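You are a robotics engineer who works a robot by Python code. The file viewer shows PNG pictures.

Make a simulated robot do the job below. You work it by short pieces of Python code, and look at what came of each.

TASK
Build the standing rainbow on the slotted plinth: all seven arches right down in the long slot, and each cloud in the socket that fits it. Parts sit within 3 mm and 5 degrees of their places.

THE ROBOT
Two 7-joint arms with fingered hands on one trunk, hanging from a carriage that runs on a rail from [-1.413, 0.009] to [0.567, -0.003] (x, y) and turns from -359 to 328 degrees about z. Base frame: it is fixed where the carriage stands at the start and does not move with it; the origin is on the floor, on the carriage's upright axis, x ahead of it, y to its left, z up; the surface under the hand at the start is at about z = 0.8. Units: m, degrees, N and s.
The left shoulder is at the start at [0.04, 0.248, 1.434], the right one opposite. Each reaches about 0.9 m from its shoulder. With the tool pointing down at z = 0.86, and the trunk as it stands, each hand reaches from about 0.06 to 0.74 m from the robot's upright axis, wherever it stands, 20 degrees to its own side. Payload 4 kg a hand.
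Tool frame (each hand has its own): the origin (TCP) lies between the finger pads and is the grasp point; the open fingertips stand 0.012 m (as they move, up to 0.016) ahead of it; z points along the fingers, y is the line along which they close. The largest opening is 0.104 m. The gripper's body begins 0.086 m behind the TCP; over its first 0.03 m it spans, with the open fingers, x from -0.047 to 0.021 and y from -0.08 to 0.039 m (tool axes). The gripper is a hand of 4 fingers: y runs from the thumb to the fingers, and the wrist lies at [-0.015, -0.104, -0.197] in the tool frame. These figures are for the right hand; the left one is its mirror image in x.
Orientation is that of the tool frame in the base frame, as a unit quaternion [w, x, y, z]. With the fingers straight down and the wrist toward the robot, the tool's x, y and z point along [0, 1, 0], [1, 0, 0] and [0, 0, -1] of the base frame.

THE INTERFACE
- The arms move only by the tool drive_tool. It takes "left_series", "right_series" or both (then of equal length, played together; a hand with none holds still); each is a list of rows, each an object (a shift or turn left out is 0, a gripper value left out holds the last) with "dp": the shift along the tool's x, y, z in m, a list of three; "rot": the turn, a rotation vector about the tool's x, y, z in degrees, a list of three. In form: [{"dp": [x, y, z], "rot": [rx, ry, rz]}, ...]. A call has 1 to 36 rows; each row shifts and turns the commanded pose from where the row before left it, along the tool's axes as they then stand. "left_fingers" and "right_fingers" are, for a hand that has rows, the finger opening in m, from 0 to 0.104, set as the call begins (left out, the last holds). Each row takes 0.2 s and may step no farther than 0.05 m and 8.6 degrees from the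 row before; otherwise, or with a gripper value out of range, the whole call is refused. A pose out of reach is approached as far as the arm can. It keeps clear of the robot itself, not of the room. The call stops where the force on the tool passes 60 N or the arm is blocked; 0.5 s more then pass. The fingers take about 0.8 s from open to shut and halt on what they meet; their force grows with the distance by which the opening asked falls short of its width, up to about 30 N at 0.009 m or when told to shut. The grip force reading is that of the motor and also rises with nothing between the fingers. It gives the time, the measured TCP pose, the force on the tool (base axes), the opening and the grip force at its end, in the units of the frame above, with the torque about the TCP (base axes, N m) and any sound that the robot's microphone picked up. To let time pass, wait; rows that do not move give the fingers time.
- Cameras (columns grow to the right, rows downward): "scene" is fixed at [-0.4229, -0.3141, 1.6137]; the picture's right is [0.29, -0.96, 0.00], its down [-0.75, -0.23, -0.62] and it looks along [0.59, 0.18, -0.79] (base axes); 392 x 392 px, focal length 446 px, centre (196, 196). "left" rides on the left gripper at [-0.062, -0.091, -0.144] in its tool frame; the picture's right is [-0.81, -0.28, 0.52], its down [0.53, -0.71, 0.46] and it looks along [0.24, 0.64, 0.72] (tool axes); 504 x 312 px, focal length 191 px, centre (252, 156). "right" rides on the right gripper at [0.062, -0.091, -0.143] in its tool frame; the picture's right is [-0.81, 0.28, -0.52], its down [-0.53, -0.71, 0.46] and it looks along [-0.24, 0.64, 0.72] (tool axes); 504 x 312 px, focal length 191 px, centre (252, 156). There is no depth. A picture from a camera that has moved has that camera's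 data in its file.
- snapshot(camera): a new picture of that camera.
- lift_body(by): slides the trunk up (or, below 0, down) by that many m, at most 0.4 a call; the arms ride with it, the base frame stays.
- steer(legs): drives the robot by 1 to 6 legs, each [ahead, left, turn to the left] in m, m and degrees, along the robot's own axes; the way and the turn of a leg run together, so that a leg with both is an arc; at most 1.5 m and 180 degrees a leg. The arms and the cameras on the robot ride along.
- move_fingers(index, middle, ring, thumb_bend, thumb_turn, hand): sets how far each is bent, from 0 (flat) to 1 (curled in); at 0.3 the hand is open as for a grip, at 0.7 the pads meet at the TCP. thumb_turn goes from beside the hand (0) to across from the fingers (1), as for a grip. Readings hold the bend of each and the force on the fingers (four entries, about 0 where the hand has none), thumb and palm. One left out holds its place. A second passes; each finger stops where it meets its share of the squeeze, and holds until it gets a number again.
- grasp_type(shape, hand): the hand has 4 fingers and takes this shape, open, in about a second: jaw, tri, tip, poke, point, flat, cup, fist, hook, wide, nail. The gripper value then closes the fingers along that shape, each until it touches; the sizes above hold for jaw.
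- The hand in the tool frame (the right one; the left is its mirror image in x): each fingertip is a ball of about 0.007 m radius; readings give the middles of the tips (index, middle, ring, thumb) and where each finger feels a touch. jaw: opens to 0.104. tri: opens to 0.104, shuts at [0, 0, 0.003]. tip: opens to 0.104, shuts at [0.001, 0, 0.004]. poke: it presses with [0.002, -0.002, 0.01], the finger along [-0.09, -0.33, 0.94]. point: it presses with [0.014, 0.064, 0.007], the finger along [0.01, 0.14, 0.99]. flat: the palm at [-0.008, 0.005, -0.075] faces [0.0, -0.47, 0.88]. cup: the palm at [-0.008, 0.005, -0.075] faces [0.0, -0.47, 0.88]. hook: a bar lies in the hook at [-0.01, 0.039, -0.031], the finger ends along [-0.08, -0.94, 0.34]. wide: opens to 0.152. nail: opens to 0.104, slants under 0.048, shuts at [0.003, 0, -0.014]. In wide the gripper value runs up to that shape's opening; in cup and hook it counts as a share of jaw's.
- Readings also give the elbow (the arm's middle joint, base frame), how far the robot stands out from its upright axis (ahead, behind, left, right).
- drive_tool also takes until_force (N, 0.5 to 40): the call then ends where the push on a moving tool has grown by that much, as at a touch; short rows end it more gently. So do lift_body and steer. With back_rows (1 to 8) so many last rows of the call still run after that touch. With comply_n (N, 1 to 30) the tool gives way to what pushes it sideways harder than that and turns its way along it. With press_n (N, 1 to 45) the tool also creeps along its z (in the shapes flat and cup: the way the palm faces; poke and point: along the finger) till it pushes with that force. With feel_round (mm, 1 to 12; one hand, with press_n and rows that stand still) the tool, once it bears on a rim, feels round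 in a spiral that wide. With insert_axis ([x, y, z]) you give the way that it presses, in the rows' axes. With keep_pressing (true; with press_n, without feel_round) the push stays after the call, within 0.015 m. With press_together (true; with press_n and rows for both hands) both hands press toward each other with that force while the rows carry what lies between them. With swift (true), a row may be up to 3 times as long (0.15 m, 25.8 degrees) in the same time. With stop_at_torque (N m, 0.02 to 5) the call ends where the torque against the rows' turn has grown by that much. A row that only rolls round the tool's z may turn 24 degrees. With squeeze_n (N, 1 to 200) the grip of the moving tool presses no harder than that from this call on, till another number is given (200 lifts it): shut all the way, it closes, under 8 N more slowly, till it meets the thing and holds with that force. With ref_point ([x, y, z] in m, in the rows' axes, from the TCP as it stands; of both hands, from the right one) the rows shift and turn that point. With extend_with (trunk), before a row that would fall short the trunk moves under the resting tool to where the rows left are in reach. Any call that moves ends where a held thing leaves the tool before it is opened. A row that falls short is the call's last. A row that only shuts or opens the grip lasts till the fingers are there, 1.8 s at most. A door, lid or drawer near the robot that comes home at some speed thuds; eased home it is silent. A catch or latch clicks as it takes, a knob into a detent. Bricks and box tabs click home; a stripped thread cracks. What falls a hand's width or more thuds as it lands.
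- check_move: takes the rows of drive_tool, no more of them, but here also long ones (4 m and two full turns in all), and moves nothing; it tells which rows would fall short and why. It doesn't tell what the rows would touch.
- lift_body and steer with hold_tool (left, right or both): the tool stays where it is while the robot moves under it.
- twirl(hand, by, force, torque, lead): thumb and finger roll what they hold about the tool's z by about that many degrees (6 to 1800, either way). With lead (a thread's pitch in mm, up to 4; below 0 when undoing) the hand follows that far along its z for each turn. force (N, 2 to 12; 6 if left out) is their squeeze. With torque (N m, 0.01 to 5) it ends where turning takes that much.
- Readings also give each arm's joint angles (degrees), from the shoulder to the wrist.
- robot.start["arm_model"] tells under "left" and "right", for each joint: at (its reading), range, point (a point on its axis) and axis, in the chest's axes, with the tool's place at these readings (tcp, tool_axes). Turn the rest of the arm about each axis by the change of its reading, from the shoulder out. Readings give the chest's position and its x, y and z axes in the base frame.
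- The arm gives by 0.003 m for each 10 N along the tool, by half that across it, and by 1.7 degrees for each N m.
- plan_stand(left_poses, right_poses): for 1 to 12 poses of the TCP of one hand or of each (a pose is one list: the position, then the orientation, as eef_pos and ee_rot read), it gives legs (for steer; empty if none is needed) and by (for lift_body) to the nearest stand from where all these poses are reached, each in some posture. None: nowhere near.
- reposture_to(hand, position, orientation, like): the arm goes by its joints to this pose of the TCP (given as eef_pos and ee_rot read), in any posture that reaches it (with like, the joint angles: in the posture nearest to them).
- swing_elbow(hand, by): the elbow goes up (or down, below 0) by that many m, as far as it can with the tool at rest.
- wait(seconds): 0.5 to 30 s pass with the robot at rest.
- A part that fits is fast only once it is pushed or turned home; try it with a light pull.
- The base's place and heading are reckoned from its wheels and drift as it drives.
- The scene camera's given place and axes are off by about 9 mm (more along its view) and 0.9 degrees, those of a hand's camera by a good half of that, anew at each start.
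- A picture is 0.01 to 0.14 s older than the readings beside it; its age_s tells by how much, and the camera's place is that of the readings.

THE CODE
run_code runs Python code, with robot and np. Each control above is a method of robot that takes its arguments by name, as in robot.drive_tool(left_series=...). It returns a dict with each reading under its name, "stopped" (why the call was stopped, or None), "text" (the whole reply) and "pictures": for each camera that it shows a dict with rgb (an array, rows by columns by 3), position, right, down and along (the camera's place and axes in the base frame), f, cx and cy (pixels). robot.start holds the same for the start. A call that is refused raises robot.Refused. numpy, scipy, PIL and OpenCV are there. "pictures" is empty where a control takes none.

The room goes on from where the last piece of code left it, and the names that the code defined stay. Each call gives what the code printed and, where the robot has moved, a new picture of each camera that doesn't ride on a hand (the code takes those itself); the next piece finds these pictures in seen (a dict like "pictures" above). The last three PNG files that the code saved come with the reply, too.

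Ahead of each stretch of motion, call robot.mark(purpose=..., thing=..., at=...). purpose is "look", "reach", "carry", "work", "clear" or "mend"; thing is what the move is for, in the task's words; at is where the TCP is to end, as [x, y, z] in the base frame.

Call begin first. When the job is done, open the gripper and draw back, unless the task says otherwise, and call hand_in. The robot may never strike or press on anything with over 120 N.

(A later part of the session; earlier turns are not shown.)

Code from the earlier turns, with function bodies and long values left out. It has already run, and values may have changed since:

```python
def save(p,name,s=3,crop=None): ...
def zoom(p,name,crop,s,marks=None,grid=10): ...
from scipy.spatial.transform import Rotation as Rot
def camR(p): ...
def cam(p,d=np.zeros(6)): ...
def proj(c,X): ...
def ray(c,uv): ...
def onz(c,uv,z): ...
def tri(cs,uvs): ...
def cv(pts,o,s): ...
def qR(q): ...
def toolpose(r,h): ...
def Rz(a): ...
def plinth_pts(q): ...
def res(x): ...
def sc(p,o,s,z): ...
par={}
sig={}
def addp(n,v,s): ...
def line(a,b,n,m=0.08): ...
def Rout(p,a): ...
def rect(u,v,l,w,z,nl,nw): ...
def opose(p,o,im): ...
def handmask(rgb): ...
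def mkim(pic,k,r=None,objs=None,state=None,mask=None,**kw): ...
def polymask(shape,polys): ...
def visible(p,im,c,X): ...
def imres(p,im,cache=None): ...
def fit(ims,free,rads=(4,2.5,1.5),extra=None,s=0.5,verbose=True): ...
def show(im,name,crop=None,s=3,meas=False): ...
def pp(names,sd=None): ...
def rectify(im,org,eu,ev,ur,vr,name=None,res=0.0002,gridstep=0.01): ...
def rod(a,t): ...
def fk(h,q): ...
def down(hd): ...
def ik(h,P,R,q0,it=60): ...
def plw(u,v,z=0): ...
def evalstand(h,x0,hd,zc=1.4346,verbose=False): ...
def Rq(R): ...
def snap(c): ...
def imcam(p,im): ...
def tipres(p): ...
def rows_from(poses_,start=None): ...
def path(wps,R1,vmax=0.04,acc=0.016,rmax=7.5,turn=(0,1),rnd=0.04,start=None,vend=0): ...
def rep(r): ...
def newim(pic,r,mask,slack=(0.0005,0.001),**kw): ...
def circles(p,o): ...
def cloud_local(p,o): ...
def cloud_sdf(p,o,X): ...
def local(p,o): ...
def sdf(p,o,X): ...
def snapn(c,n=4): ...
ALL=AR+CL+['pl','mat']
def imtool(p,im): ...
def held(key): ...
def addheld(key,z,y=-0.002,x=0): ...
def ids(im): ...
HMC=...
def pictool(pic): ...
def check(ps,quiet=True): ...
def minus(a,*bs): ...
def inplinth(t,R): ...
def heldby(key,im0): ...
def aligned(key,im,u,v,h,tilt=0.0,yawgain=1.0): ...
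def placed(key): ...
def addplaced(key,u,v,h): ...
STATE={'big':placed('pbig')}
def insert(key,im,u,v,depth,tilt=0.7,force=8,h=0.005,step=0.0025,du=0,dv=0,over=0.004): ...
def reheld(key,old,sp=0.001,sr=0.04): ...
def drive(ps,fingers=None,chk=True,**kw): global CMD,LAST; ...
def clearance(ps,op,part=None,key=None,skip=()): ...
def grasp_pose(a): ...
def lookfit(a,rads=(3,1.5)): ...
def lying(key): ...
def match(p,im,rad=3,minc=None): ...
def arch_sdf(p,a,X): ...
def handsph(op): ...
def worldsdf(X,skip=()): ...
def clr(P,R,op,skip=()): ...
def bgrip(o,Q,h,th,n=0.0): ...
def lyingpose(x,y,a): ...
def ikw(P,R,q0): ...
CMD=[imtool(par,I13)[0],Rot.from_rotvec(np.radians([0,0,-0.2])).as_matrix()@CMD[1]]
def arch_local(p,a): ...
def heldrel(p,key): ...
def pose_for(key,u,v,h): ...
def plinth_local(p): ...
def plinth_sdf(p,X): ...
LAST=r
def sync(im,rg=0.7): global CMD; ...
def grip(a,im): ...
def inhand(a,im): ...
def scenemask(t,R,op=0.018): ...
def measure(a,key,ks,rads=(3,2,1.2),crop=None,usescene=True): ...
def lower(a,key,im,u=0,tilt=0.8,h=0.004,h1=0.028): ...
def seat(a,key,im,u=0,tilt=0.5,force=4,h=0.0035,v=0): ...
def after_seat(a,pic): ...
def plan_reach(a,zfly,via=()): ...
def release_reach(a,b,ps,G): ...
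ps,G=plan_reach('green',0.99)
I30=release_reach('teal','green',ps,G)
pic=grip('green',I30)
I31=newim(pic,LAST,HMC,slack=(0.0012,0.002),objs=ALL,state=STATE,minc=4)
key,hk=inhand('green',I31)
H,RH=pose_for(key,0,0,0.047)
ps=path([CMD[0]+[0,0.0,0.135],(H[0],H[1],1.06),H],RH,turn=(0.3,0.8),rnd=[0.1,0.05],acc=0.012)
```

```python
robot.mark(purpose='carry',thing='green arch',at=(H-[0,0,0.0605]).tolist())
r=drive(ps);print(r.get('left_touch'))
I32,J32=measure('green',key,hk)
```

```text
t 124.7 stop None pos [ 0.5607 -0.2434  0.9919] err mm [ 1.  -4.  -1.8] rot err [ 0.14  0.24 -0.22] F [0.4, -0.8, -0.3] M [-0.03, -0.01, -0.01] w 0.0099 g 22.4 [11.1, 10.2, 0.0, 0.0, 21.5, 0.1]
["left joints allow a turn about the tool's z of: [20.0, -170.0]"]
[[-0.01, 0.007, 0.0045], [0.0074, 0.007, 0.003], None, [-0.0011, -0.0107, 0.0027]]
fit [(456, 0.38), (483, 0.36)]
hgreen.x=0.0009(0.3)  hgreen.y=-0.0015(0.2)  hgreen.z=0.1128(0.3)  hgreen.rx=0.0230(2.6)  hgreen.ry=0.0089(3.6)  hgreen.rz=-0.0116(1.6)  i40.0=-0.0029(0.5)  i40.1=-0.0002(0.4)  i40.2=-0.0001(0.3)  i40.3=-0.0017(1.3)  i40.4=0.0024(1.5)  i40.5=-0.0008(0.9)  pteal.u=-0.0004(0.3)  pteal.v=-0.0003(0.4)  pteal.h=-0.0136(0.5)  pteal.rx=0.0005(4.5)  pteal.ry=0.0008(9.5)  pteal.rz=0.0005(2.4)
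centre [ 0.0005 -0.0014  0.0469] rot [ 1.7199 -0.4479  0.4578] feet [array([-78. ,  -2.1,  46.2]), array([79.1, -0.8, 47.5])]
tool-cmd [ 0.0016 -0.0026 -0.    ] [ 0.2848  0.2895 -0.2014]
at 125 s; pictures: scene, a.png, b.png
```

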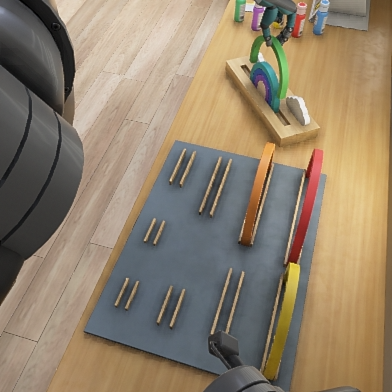

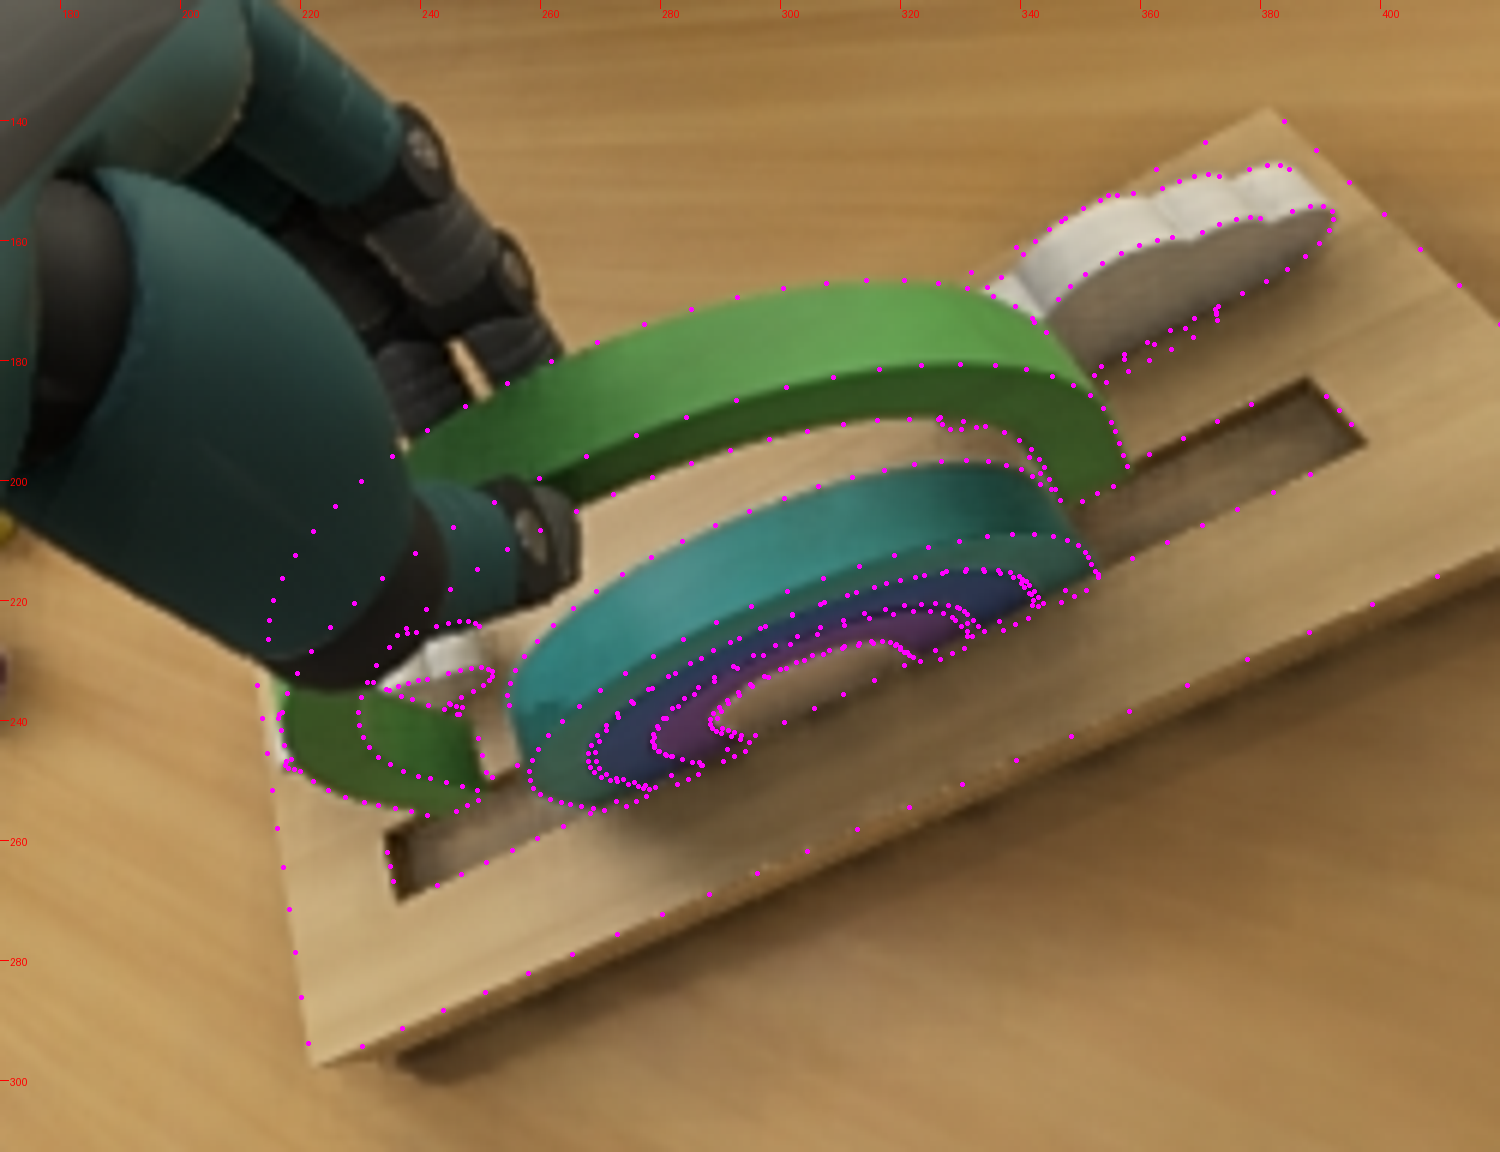

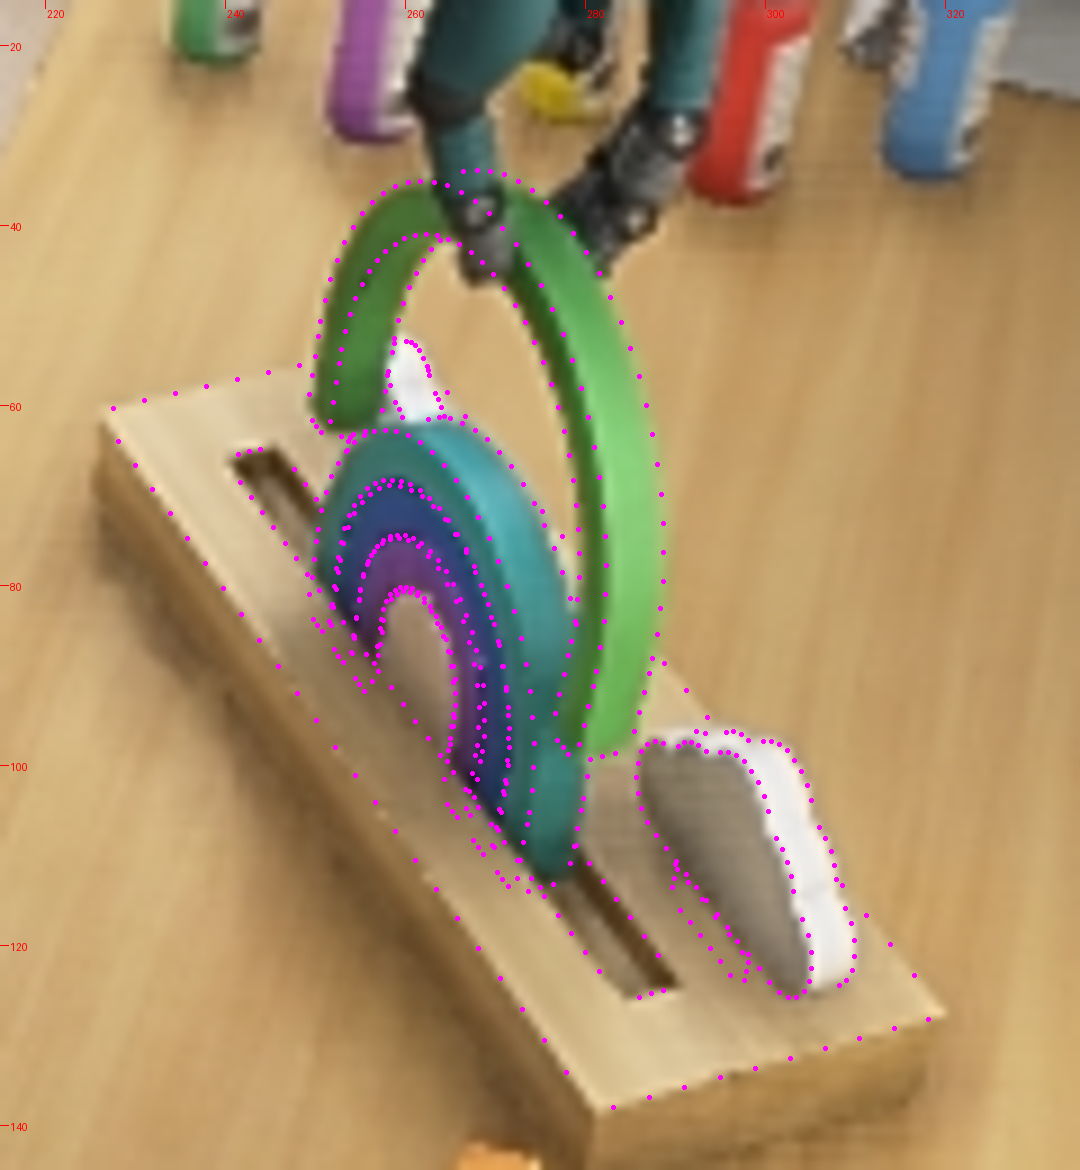

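```python
r=lower('green',key,I32,u=-0.0002,h=0.0045,h1=0.035,tilt=0.9)
I33,J33=measure('green',key,hk,rads=(2.5,1.5,1.2))
```

```text
t 127.1 stop None pos [ 0.5548 -0.2373  0.9507] err mm [-2.3 -1.5 -0.6] rot err [0.1  0.34 0.24] F [-0.6, -0.7, -0.2] M [0.06, -0.01, -0.01] w 0.01 g 22.4 [11.1, 10.3, 0.0, 0.0, 21.4, 0.0]
["left joints allow a turn about the tool's z of: [10.0, -170.0]"]
fit [(429, 0.37), (433, 0.36)]
hgreen.x=0.0011(0.4)  hgreen.y=-0.0016(0.2)  hgreen.z=0.1129(0.3)  hgreen.rx=0.0209(2.7)  hgreen.ry=0.0100(4.1)  hgreen.rz=-0.0155(1.7)  i41.0=-0.0012(0.4)  i41.1=-0.0009(0.4)  i41.2=0.0004(0.2)  i41.3=0.0021(1.4)  i41.4=0.0036(1.3)  i41.5=-0.0039(0.7)  pteal.u=-0.0006(0.3)  pteal.v=-0.0001(0.4)  pteal.h=-0.0129(0.5)  pteal.rx=-0.0034(5.5)  pteal.ry=-0.0002(9.5)  pteal.rz=0.0000(2.8)
centre [-0.0016  0.0022  0.0041] rot [-0.1573  0.1703  0.5915] feet [array([-80.2,   1.4,   4.4]), array([76.9,  3. ,  3.9])]
tool-cmd [-0.001  -0.0013 -0.0002] [-0.0458  0.3733  0.1593]
at 127 s; pictures: scene, a.png, b.png
```

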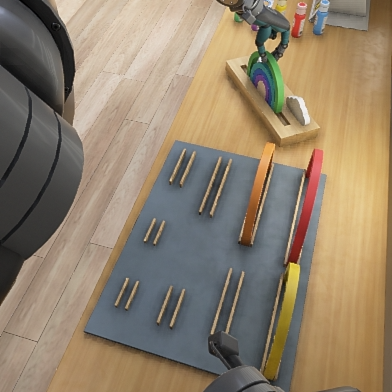

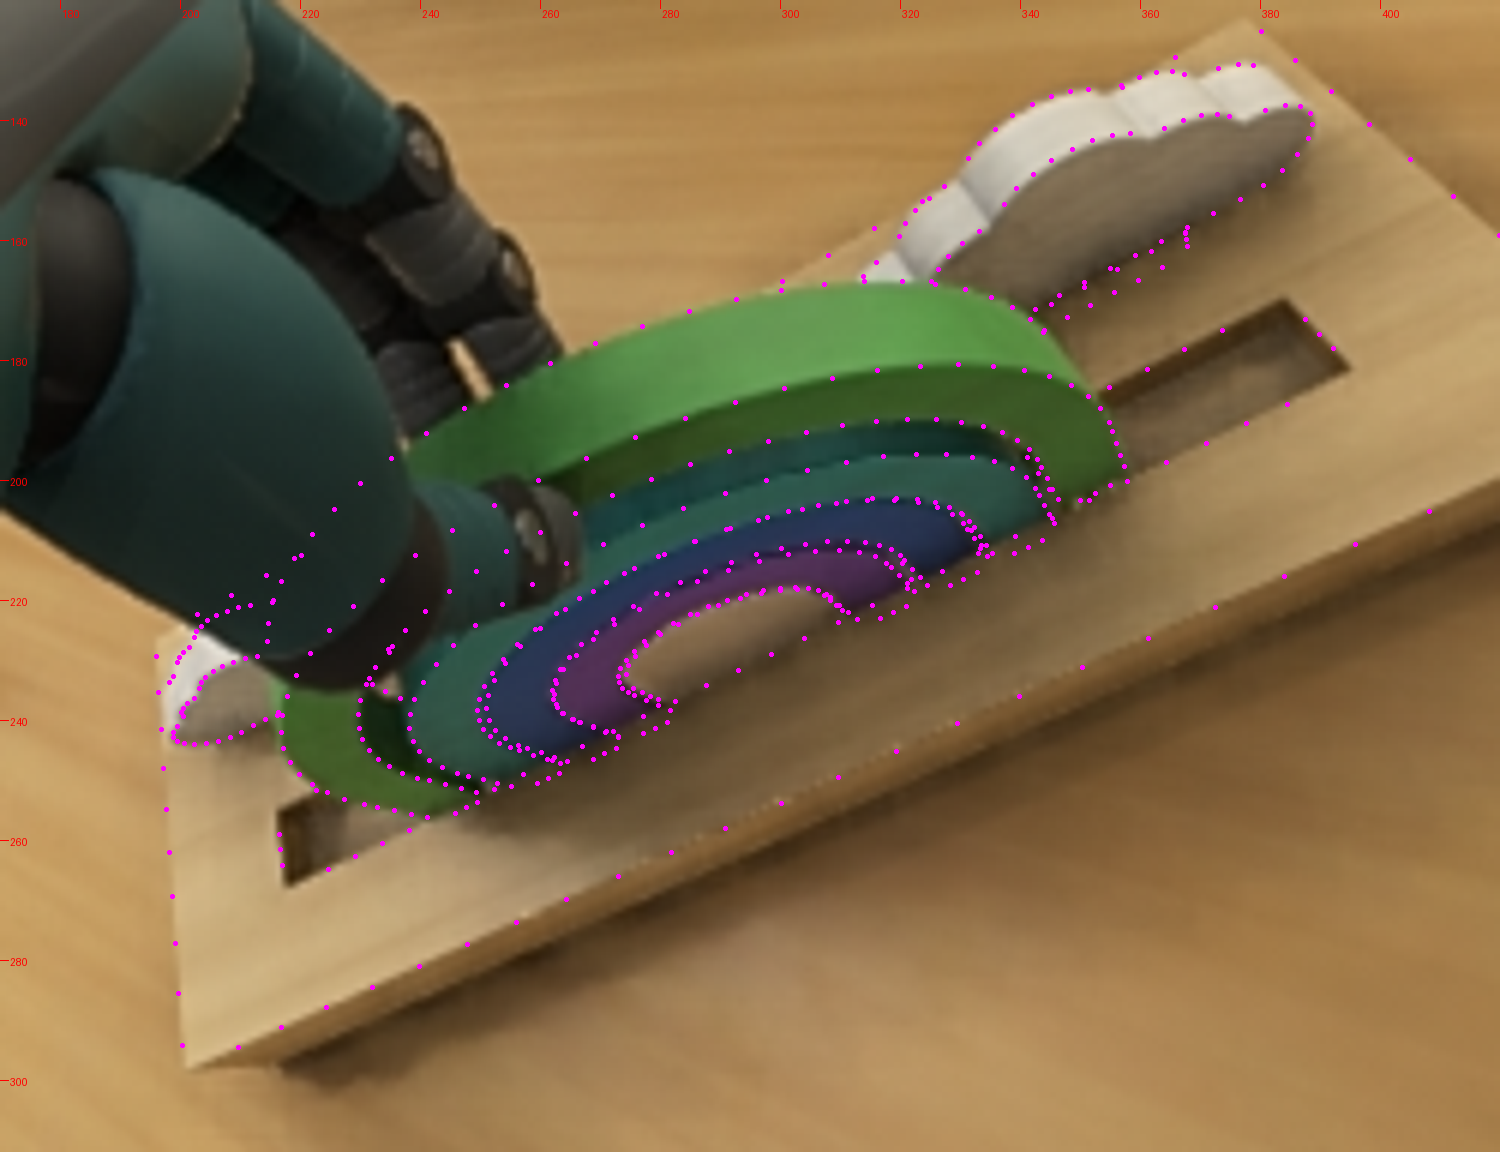

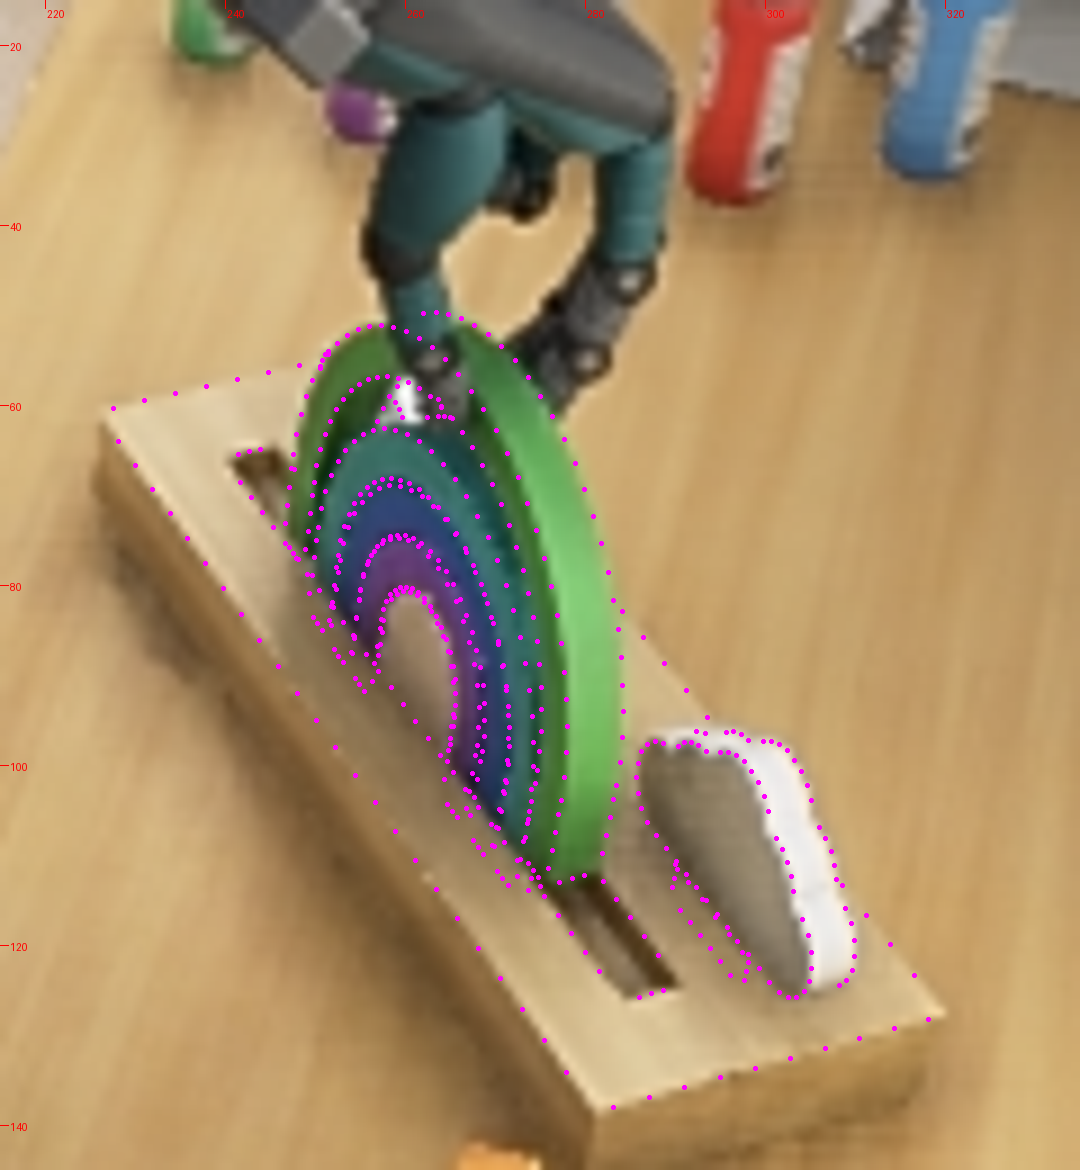

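```python
r,d=seat('green',key,I33,u=-0.0002,h=0.003)
pic=snapn('left');zoom(pic,'a.png',(170,120,420,312),6);zoom(snapn('scene'),'b.png',(215,15,335,145),9)
```

```text
t 130.1 stop stopped in row 12 (left hand): the force on the tool changed by as much as was asked; the commanded pose now lies on the row's line, as far along as the tool got pos [ 0.5587 -0.2401  0.934 ] err mm [ 0.2 -0.   0.3] rot err [ 0.02  0.24 -0.  ] F [0.7, 0.1, 1.5] M [0.02, 0.02, 0.03] w 0.0092 g 21.9 [10.4, 10.3, 0.0, 0.1, 21.2, 0.0]
["left joints allow a turn about the tool's z of: [10.0, -160.0]", "stopped in row 12 (left hand): the force on the tool changed by as much as was asked; the commanded pose now lies on the row's line, as far along as the tool got"]
depth 0.0133 [[-0.0094, 0.0074, 0.0046], [0.008, 0.0067, 0.0044], None, [-0.0009, -0.0114, 0.0024]]
at 130 s; pictures: scene, a.png, b.png
```

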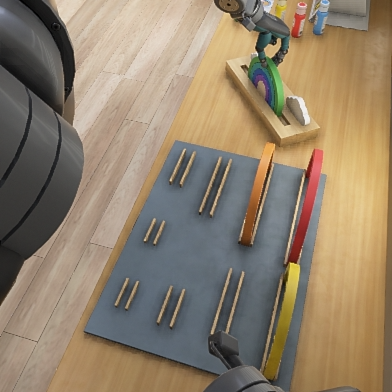

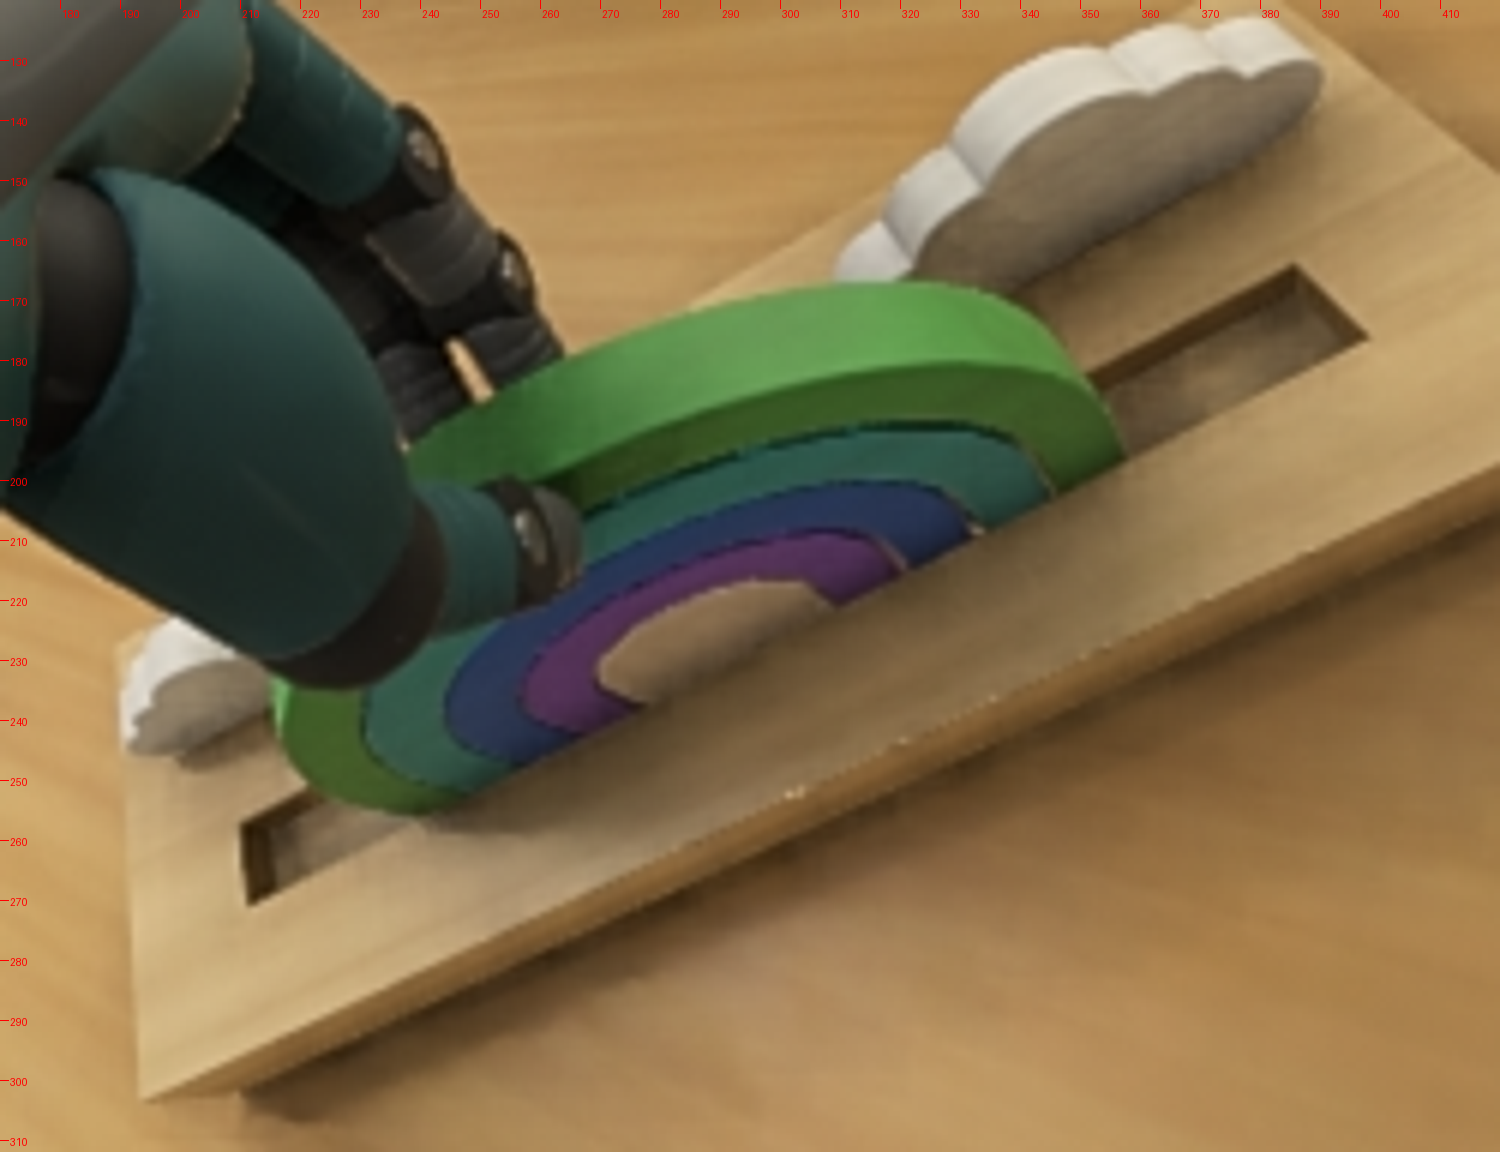

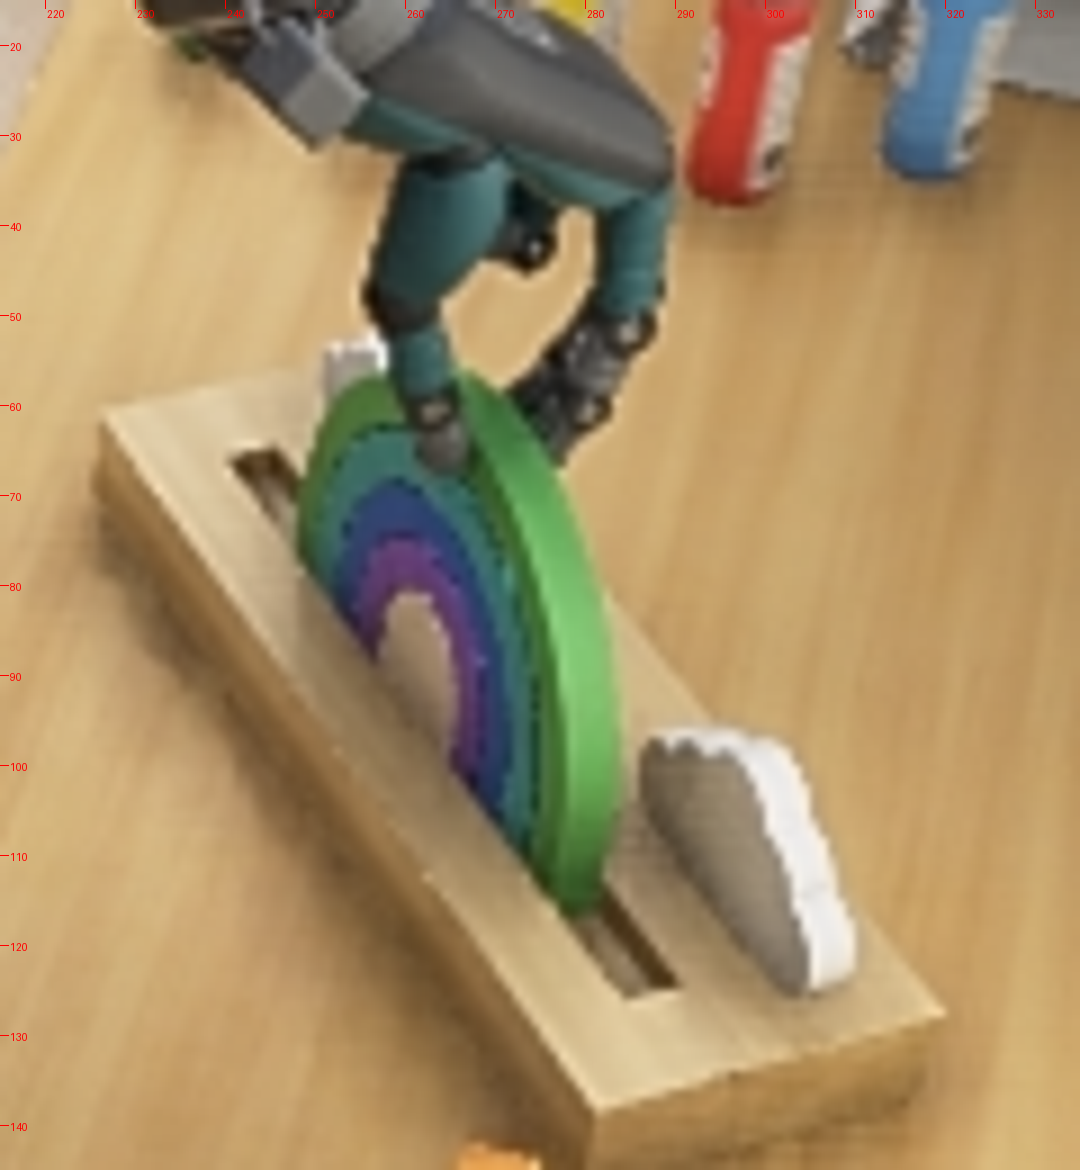

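```python
I34=after_seat('green',pic)
ps,G=plan_reach('yellow',1.015)
```

```text
fit [(419, 0.36)]
pgreen.u=-0.0008(0.3)  pgreen.v=-0.0009(0.3)  pgreen.h=-0.0130(0.4)  pgreen.rx=0.0026(4.3)  pgreen.ry=-0.0017(9.5)  pgreen.rz=0.0009(2.4)
tool-cmd [0.0005 0.0007 0.0005] [-0.0415  0.4619 -0.0107]
22 ['9h:green', '10h:green', '26h:green', '52h:green', '71h:green', '84h:green', '102h:green', '112h:orange', '88h:orange', '69h:orange', '57h:orange', '50h:red', '43h:red', '42h:red', '44h:red', '56h:red', '76h:red', '73h:yellow', '60h:yellow', '39h:yellow', '23h:yellow', '18h:yellow'] True
at 130 s; pictures: scene
```

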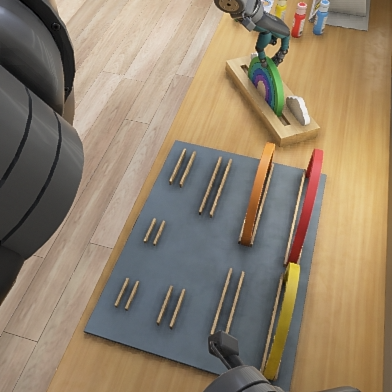

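```python
I35=release_reach('green','yellow',ps,G)
```

```text
t 131.4 stop None pos [ 0.5586 -0.2401  0.9338] err mm [-0.2 -0.4 -0.1] rot err [ 0.02  0.24 -0.  ] F [0.3, -1.8, -0.3] M [-0.02, 0.03, 0.03] w 0.0392 g 0.1 [0.1, 0.0, 0.0, 0.1, 0.0, 0.0]
["left joints allow a turn about the tool's z of: [10.0, -160.0]"]
t 136.3 stop None pos [-0.0625 -0.3809  0.9602] err mm [-1.9  1.2  0.8] rot err [ 0.12  0.34 -0.05] F [-0.5, 0.2, -0.3] M [0.0, 0.01, 0.01] w 0.0393 g 0.1 [0.1, 0.0, 0.0, 0.0, 0.0, 0.1]
["left joints allow a turn about the tool's z of: [160.0, -40.0]"]
fit [(158, 0.38)]
tool-cmd mm [-1.   1.4  0.6] [-0.08  0.39  0.02] pic-cmd [-1.1  2.   0.6]
at 136 s; pictures: scene, a.png
```

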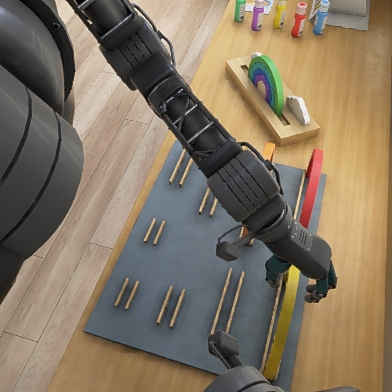

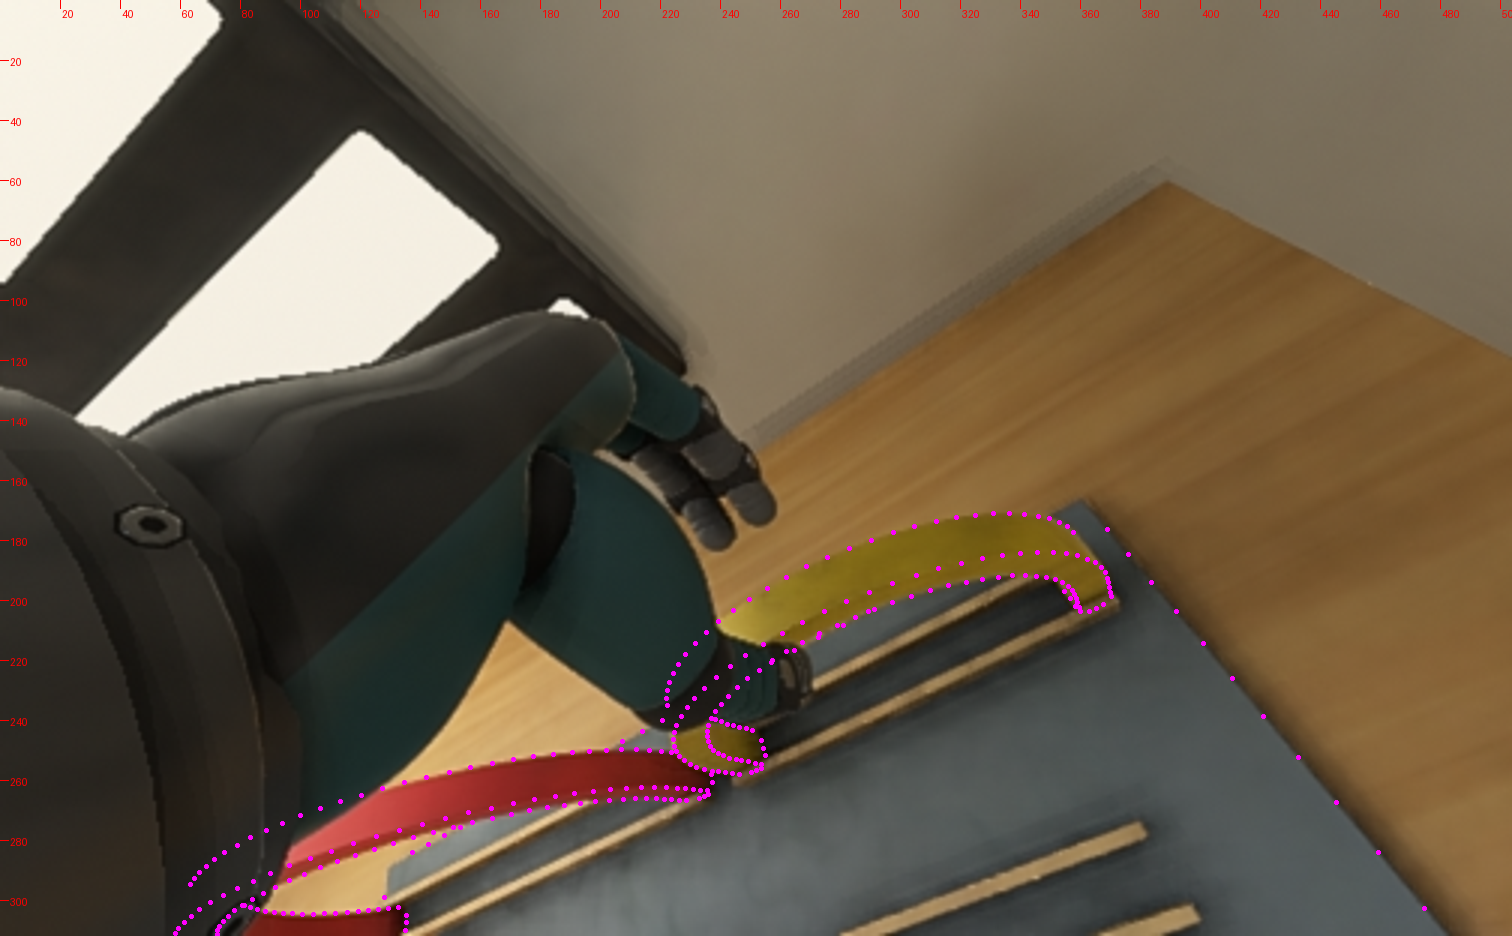

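```python
pic=grip('yellow',I35)
I36=newim(pic,LAST,HMC,slack=(0.0012,0.002),objs=ALL,state=STATE,minc=4)
key,hk=inhand('yellow',I36)
H,RH=pose_for(key,0,0,0.051)
ps=path([CMD[0]+[0,0.0,0.185],(0.25,-0.285,1.115),(H[0],H[1],1.095),H],RH,turn=(0.45,0.85),rnd=[0.08,0.1,0.05],acc=0.012)
print(len(ps),clearance(ps,0.018,'yellow',key),check(ps))
```

```text
t 137.2 stop None pos [-0.0603 -0.3819  0.9354] err mm [0.3 0.2 2. ] rot err [ 0.34 -0.23 -0.05] F [0.3, 0.2, 0.6] M [-0.04, 0.04, 0.0] w 0.0393 g 0.1 [0.0, 0.1, 0.0, 0.0, 0.1, 0.1]
["left joints allow a turn about the tool's z of: [150.0, -40.0]"]
t 138.7 stop None pos [-0.0601 -0.3822  0.9356] err mm [ 0.5 -0.1  2.2] rot err [ 0.34 -0.23  0.06] F [-0.4, 0.0, 0.2] M [0.02, 0.02, 0.06] w 0.0105 g 22.7 [7.1, 4.8, 0.0, 0.1, 11.7, 0.1]
["left joints allow a turn about the tool's z of: [150.0, -40.0]"]
[[-0.0092, 0.0117, 0.005], [0.0096, 0.0128, 0.0046], [0.0246, -0.0077, -0.0573], [-0.0001, -0.0156, 0.0028]] [[-0.0102, 0.0067, 0.0043], [0.009, 0.0085, 0.0042], None, [-0.0009, -0.0103, 0.0027]]
fit [(163, 0.36)]
in hand [-0.0003 -0.0009  0.1288] [-0.0693 -0.1134  0.1015] tool-cmd [ 0.     -0.0005  0.0027] [ 0.066  -0.1154  0.1015]
25 ['-1mat', '10mat', '21red', '26red', '38red', '51red', '48red', '35red', '33red', '37red', '38orange', '39orange', '50orange', '36orange', '30orange', '29orange', '33orange', '47orange', '48green', '41green', '41green', '38green', '20green', '10green', '8green'] True
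at 139 s; pictures: scene
```

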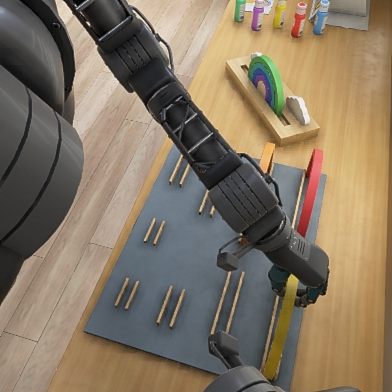

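```python
robot.mark(purpose='carry',thing='yellow arch',at=(H-[0,0,0.0645]).tolist())
r=drive(ps);print(r.get('left_touch'))
I37,J37=measure('yellow',key,hk)
```

```text
t 144.1 stop None pos [ 0.5595 -0.2387  1.0157] err mm [ 0.3 -1.2  1.7] rot err [ 0.13 -0.35  0.07] F [0.9, 0.8, -1.0] M [0.01, -0.02, -0.03] w 0.0087 g 22.1 [11.6, 10.9, 0.0, 0.0, 22.4, 0.0]
["left joints allow a turn about the tool's z of: [170.0, -160.0]"]
[[-0.0069, 0.0071, 0.0053], [0.0073, 0.0085, 0.0029], None, [0.001, -0.0104, 0.0035]]
fit [(534, 0.38), (572, 0.37)]
hyellow.x=0.0003(0.3)  hyellow.y=-0.0005(0.2)  hyellow.z=0.1290(0.2)  hyellow.rx=0.0110(2.0)  hyellow.ry=0.0277(3.1)  hyellow.rz=0.0225(1.2)  i45.0=-0.0012(0.4)  i45.1=-0.0006(0.4)  i45.2=0.0000(0.3)  i45.3=-0.0029(1.1)  i45.4=0.0012(1.3)  i45.5=-0.0018(0.9)  pgreen.u=-0.0010(0.3)  pgreen.v=-0.0011(0.3)  pgreen.h=-0.0128(0.4)  pgreen.rx=-0.0027(3.6)  pgreen.ry=-0.0017(9.6)  pgreen.rz=0.0025(1.9)
centre [ 0.005  -0.0008  0.0543] rot [ 0.5533 -1.8594 -1.0997] feet [array([-89.2,   1. ,  51.3]), array([99.1, -2.6, 57.4])]
tool-cmd [ 0.0011 -0.0012  0.0034] [ 0.0968 -0.2709  0.1859]
at 144 s; pictures: scene, a.png, b.png
```

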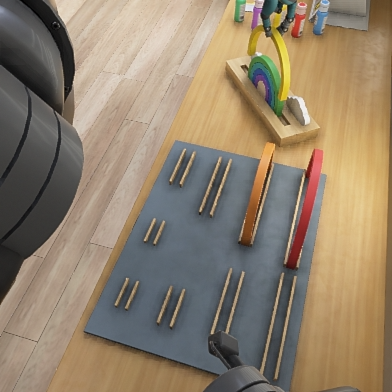

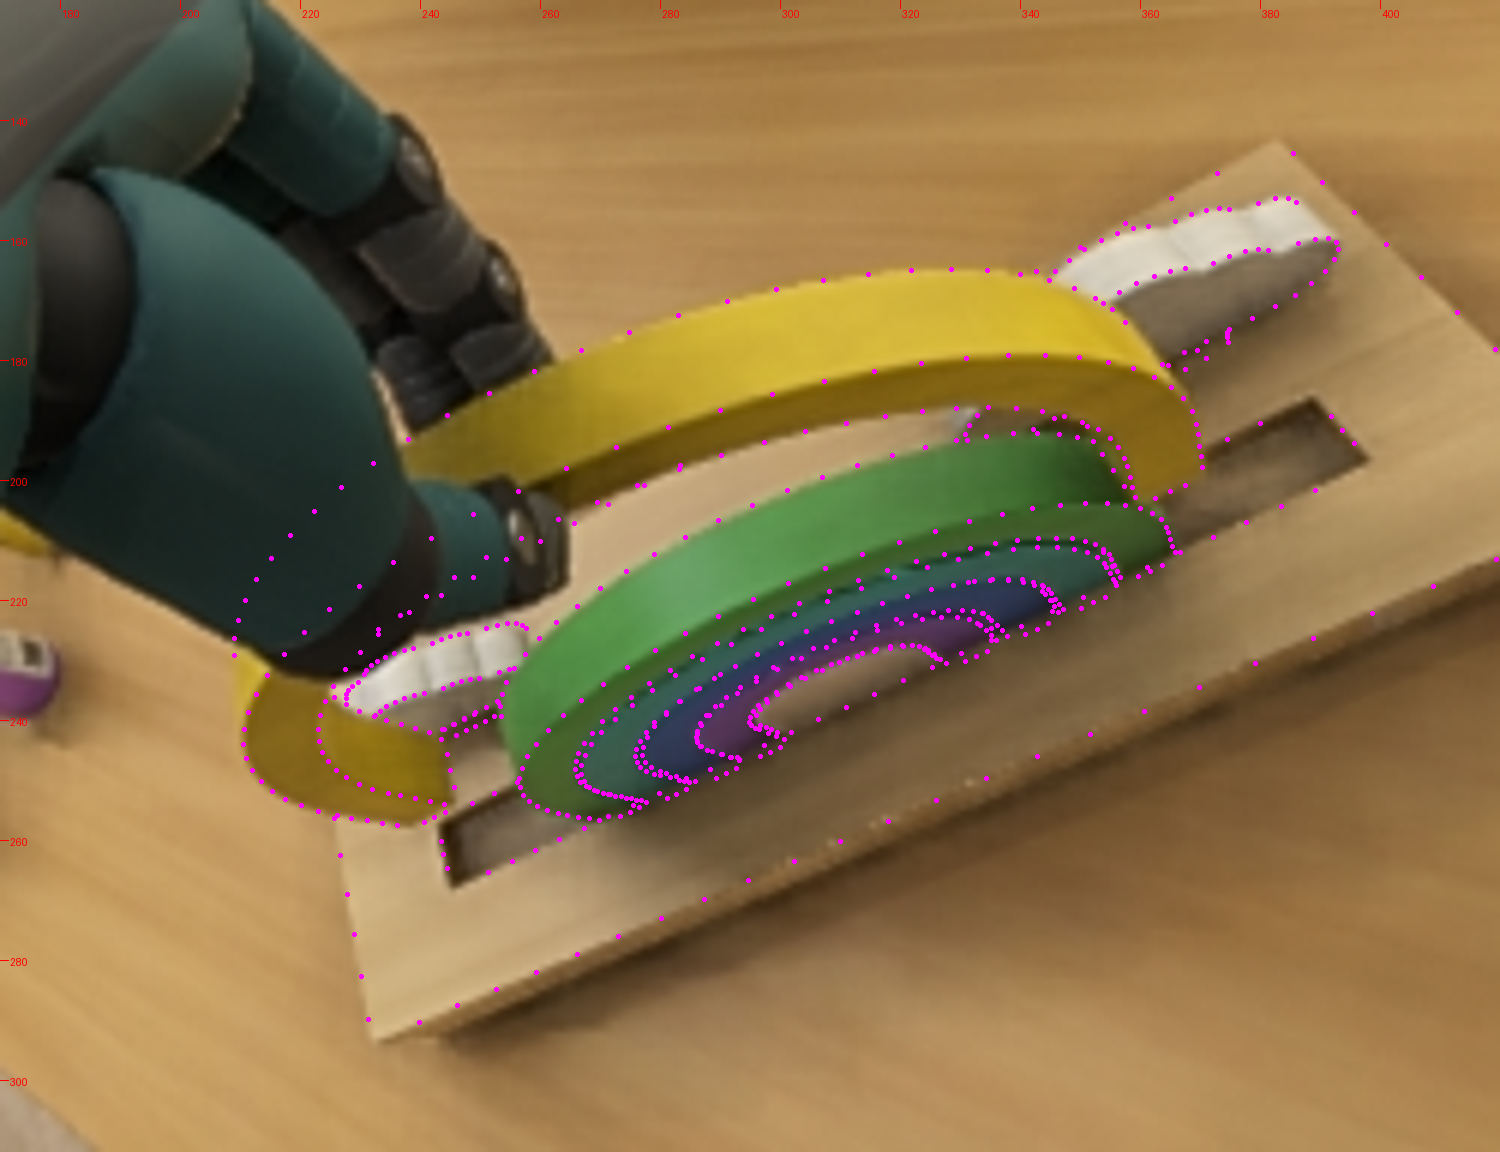

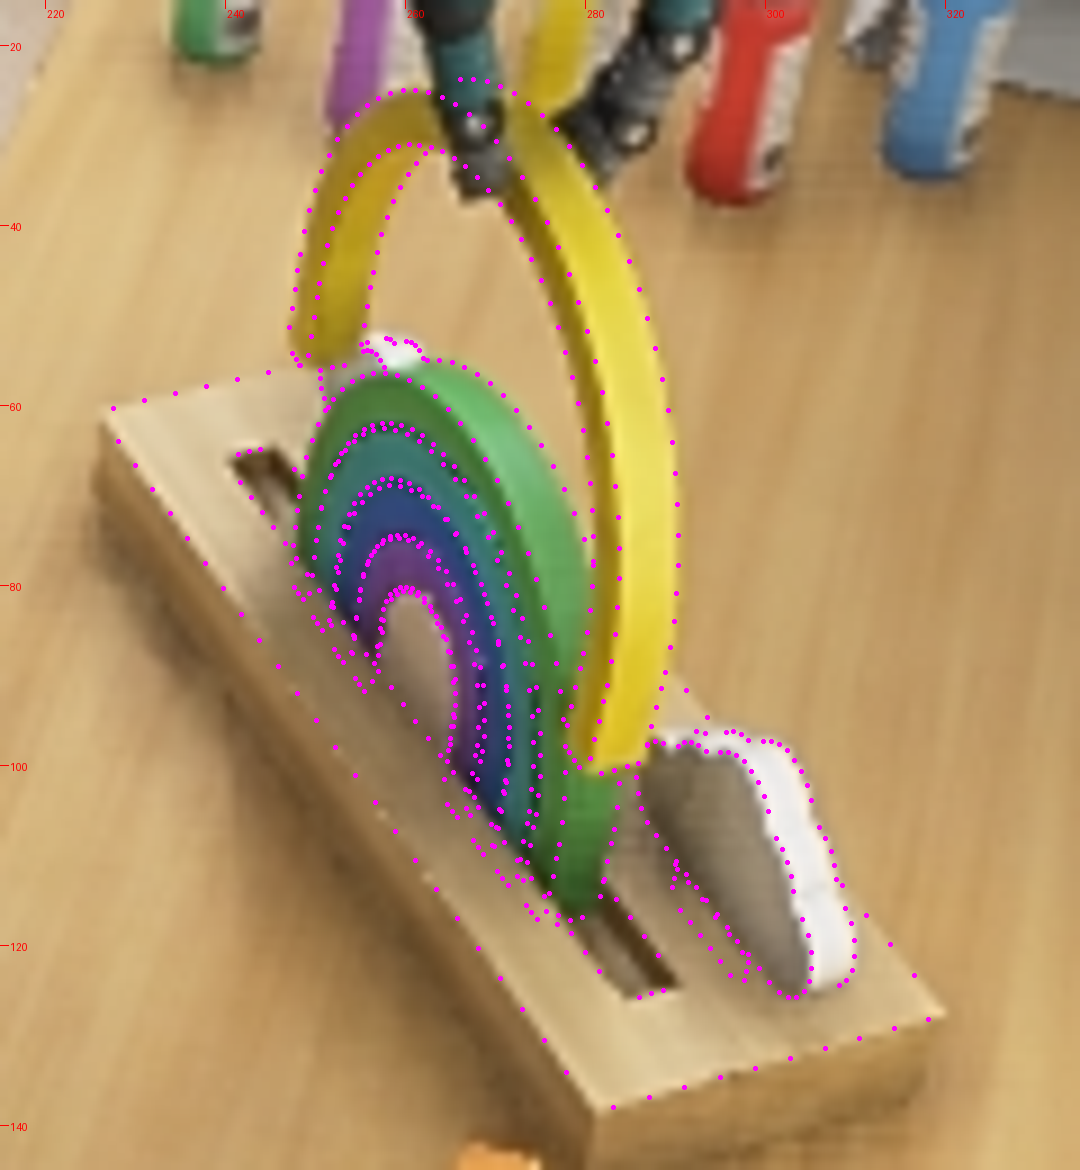

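```python
sig[key+'.ry']=(0,0.03);sig[key+'.x']=(sig[key+'.x'][0],0.001)
sd=fit([I37,J37],hk+ids(I37),rads=(1.5,));pp(hk,sd);print(inplinth(*held(key)(par,I37)))
def lower(a,key,im,u=0,tilt=0.95,h=0.0045,h1=0.04):
    A0,RA=aligned(key,im,u,0,h1,tilt=tilt);A,RA=aligned(key,im,u,0,h,tilt=tilt)
    ps=[(CMD[0]+(A0-CMD[0])*[.75,.75,.3],CMD[1]@Rot.from_rotvec(0.75*Rot.from_matrix(CMD[1].T@RA).as_rotvec()).as_matrix()),(A0,RA)]
    n=int(np.ceil((h1-h)/0.005));ps+=[(A0+(A-A0)*k/n,RA) for k in range(1,n+1)]
    return drive(ps,until_force=4)
```

```text
fit [(544, 0.42), (576, 0.4)]
hyellow.x=-0.0001(0.4)  hyellow.y=-0.0005(0.2)  hyellow.z=0.1291(0.2)  hyellow.rx=0.0106(2.0)  hyellow.ry=0.0320(4.0)  hyellow.rz=0.0223(1.2)
(array([ 0.0051, -0.0008,  0.0543]), array([ 0.5312, -2.0981, -1.0849]))
at 144 s; pictures: none, as the robot has not moved
```

```python
r=lower('yellow',key,I37,u=-0.0005,h=0.0055,h1=0.044)
I38,J38=measure('yellow',key,hk,rads=(2.5,1.5,1.2))
```

```text
t 146.7 stop None pos [ 0.5576 -0.2374  0.9671] err mm [ 0.6 -0.6  1.8] rot err [ 0.1  -0.01 -0.03] F [0.7, -0.6, 0.1] M [0.02, 0.02, -0.03] w 0.0088 g 21.6 [12.5, 9.7, 0.0, 0.0, 22.3, 0.0]
["left joints allow a turn about the tool's z of: [120.0, -170.0]"]
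fit [(486, 0.37), (516, 0.41)]
hyellow.x=0.0008(0.6)  hyellow.y=-0.0005(0.2)  hyellow.z=0.1292(0.2)  hyellow.rx=0.0112(2.2)  hyellow.ry=0.0183(6.1)  hyellow.rz=0.0097(1.3)  i46.0=-0.0021(0.4)  i46.1=-0.0008(0.3)  i46.2=-0.0003(0.2)  i46.3=0.0000(1.2)  i46.4=0.0043(1.3)  i46.5=-0.0033(0.8)  pgreen.u=-0.0003(0.3)  pgreen.v=-0.0011(0.4)  pgreen.h=-0.0122(0.4)  pgreen.rx=-0.0060(4.2)  pgreen.ry=-0.0002(9.6)  pgreen.rz=0.0025(2.2)
centre [-0.0001  0.0009  0.0049] rot [0.2466 1.0591 0.5377] feet [array([-94.3,  -0. ,   6.6]), array([94.2,  1.7,  3.1])]
tool-cmd [0.0027 0.0005 0.0029] [0.0187 0.1537 0.0125]
at 147 s; pictures: scene, a.png, b.png
```

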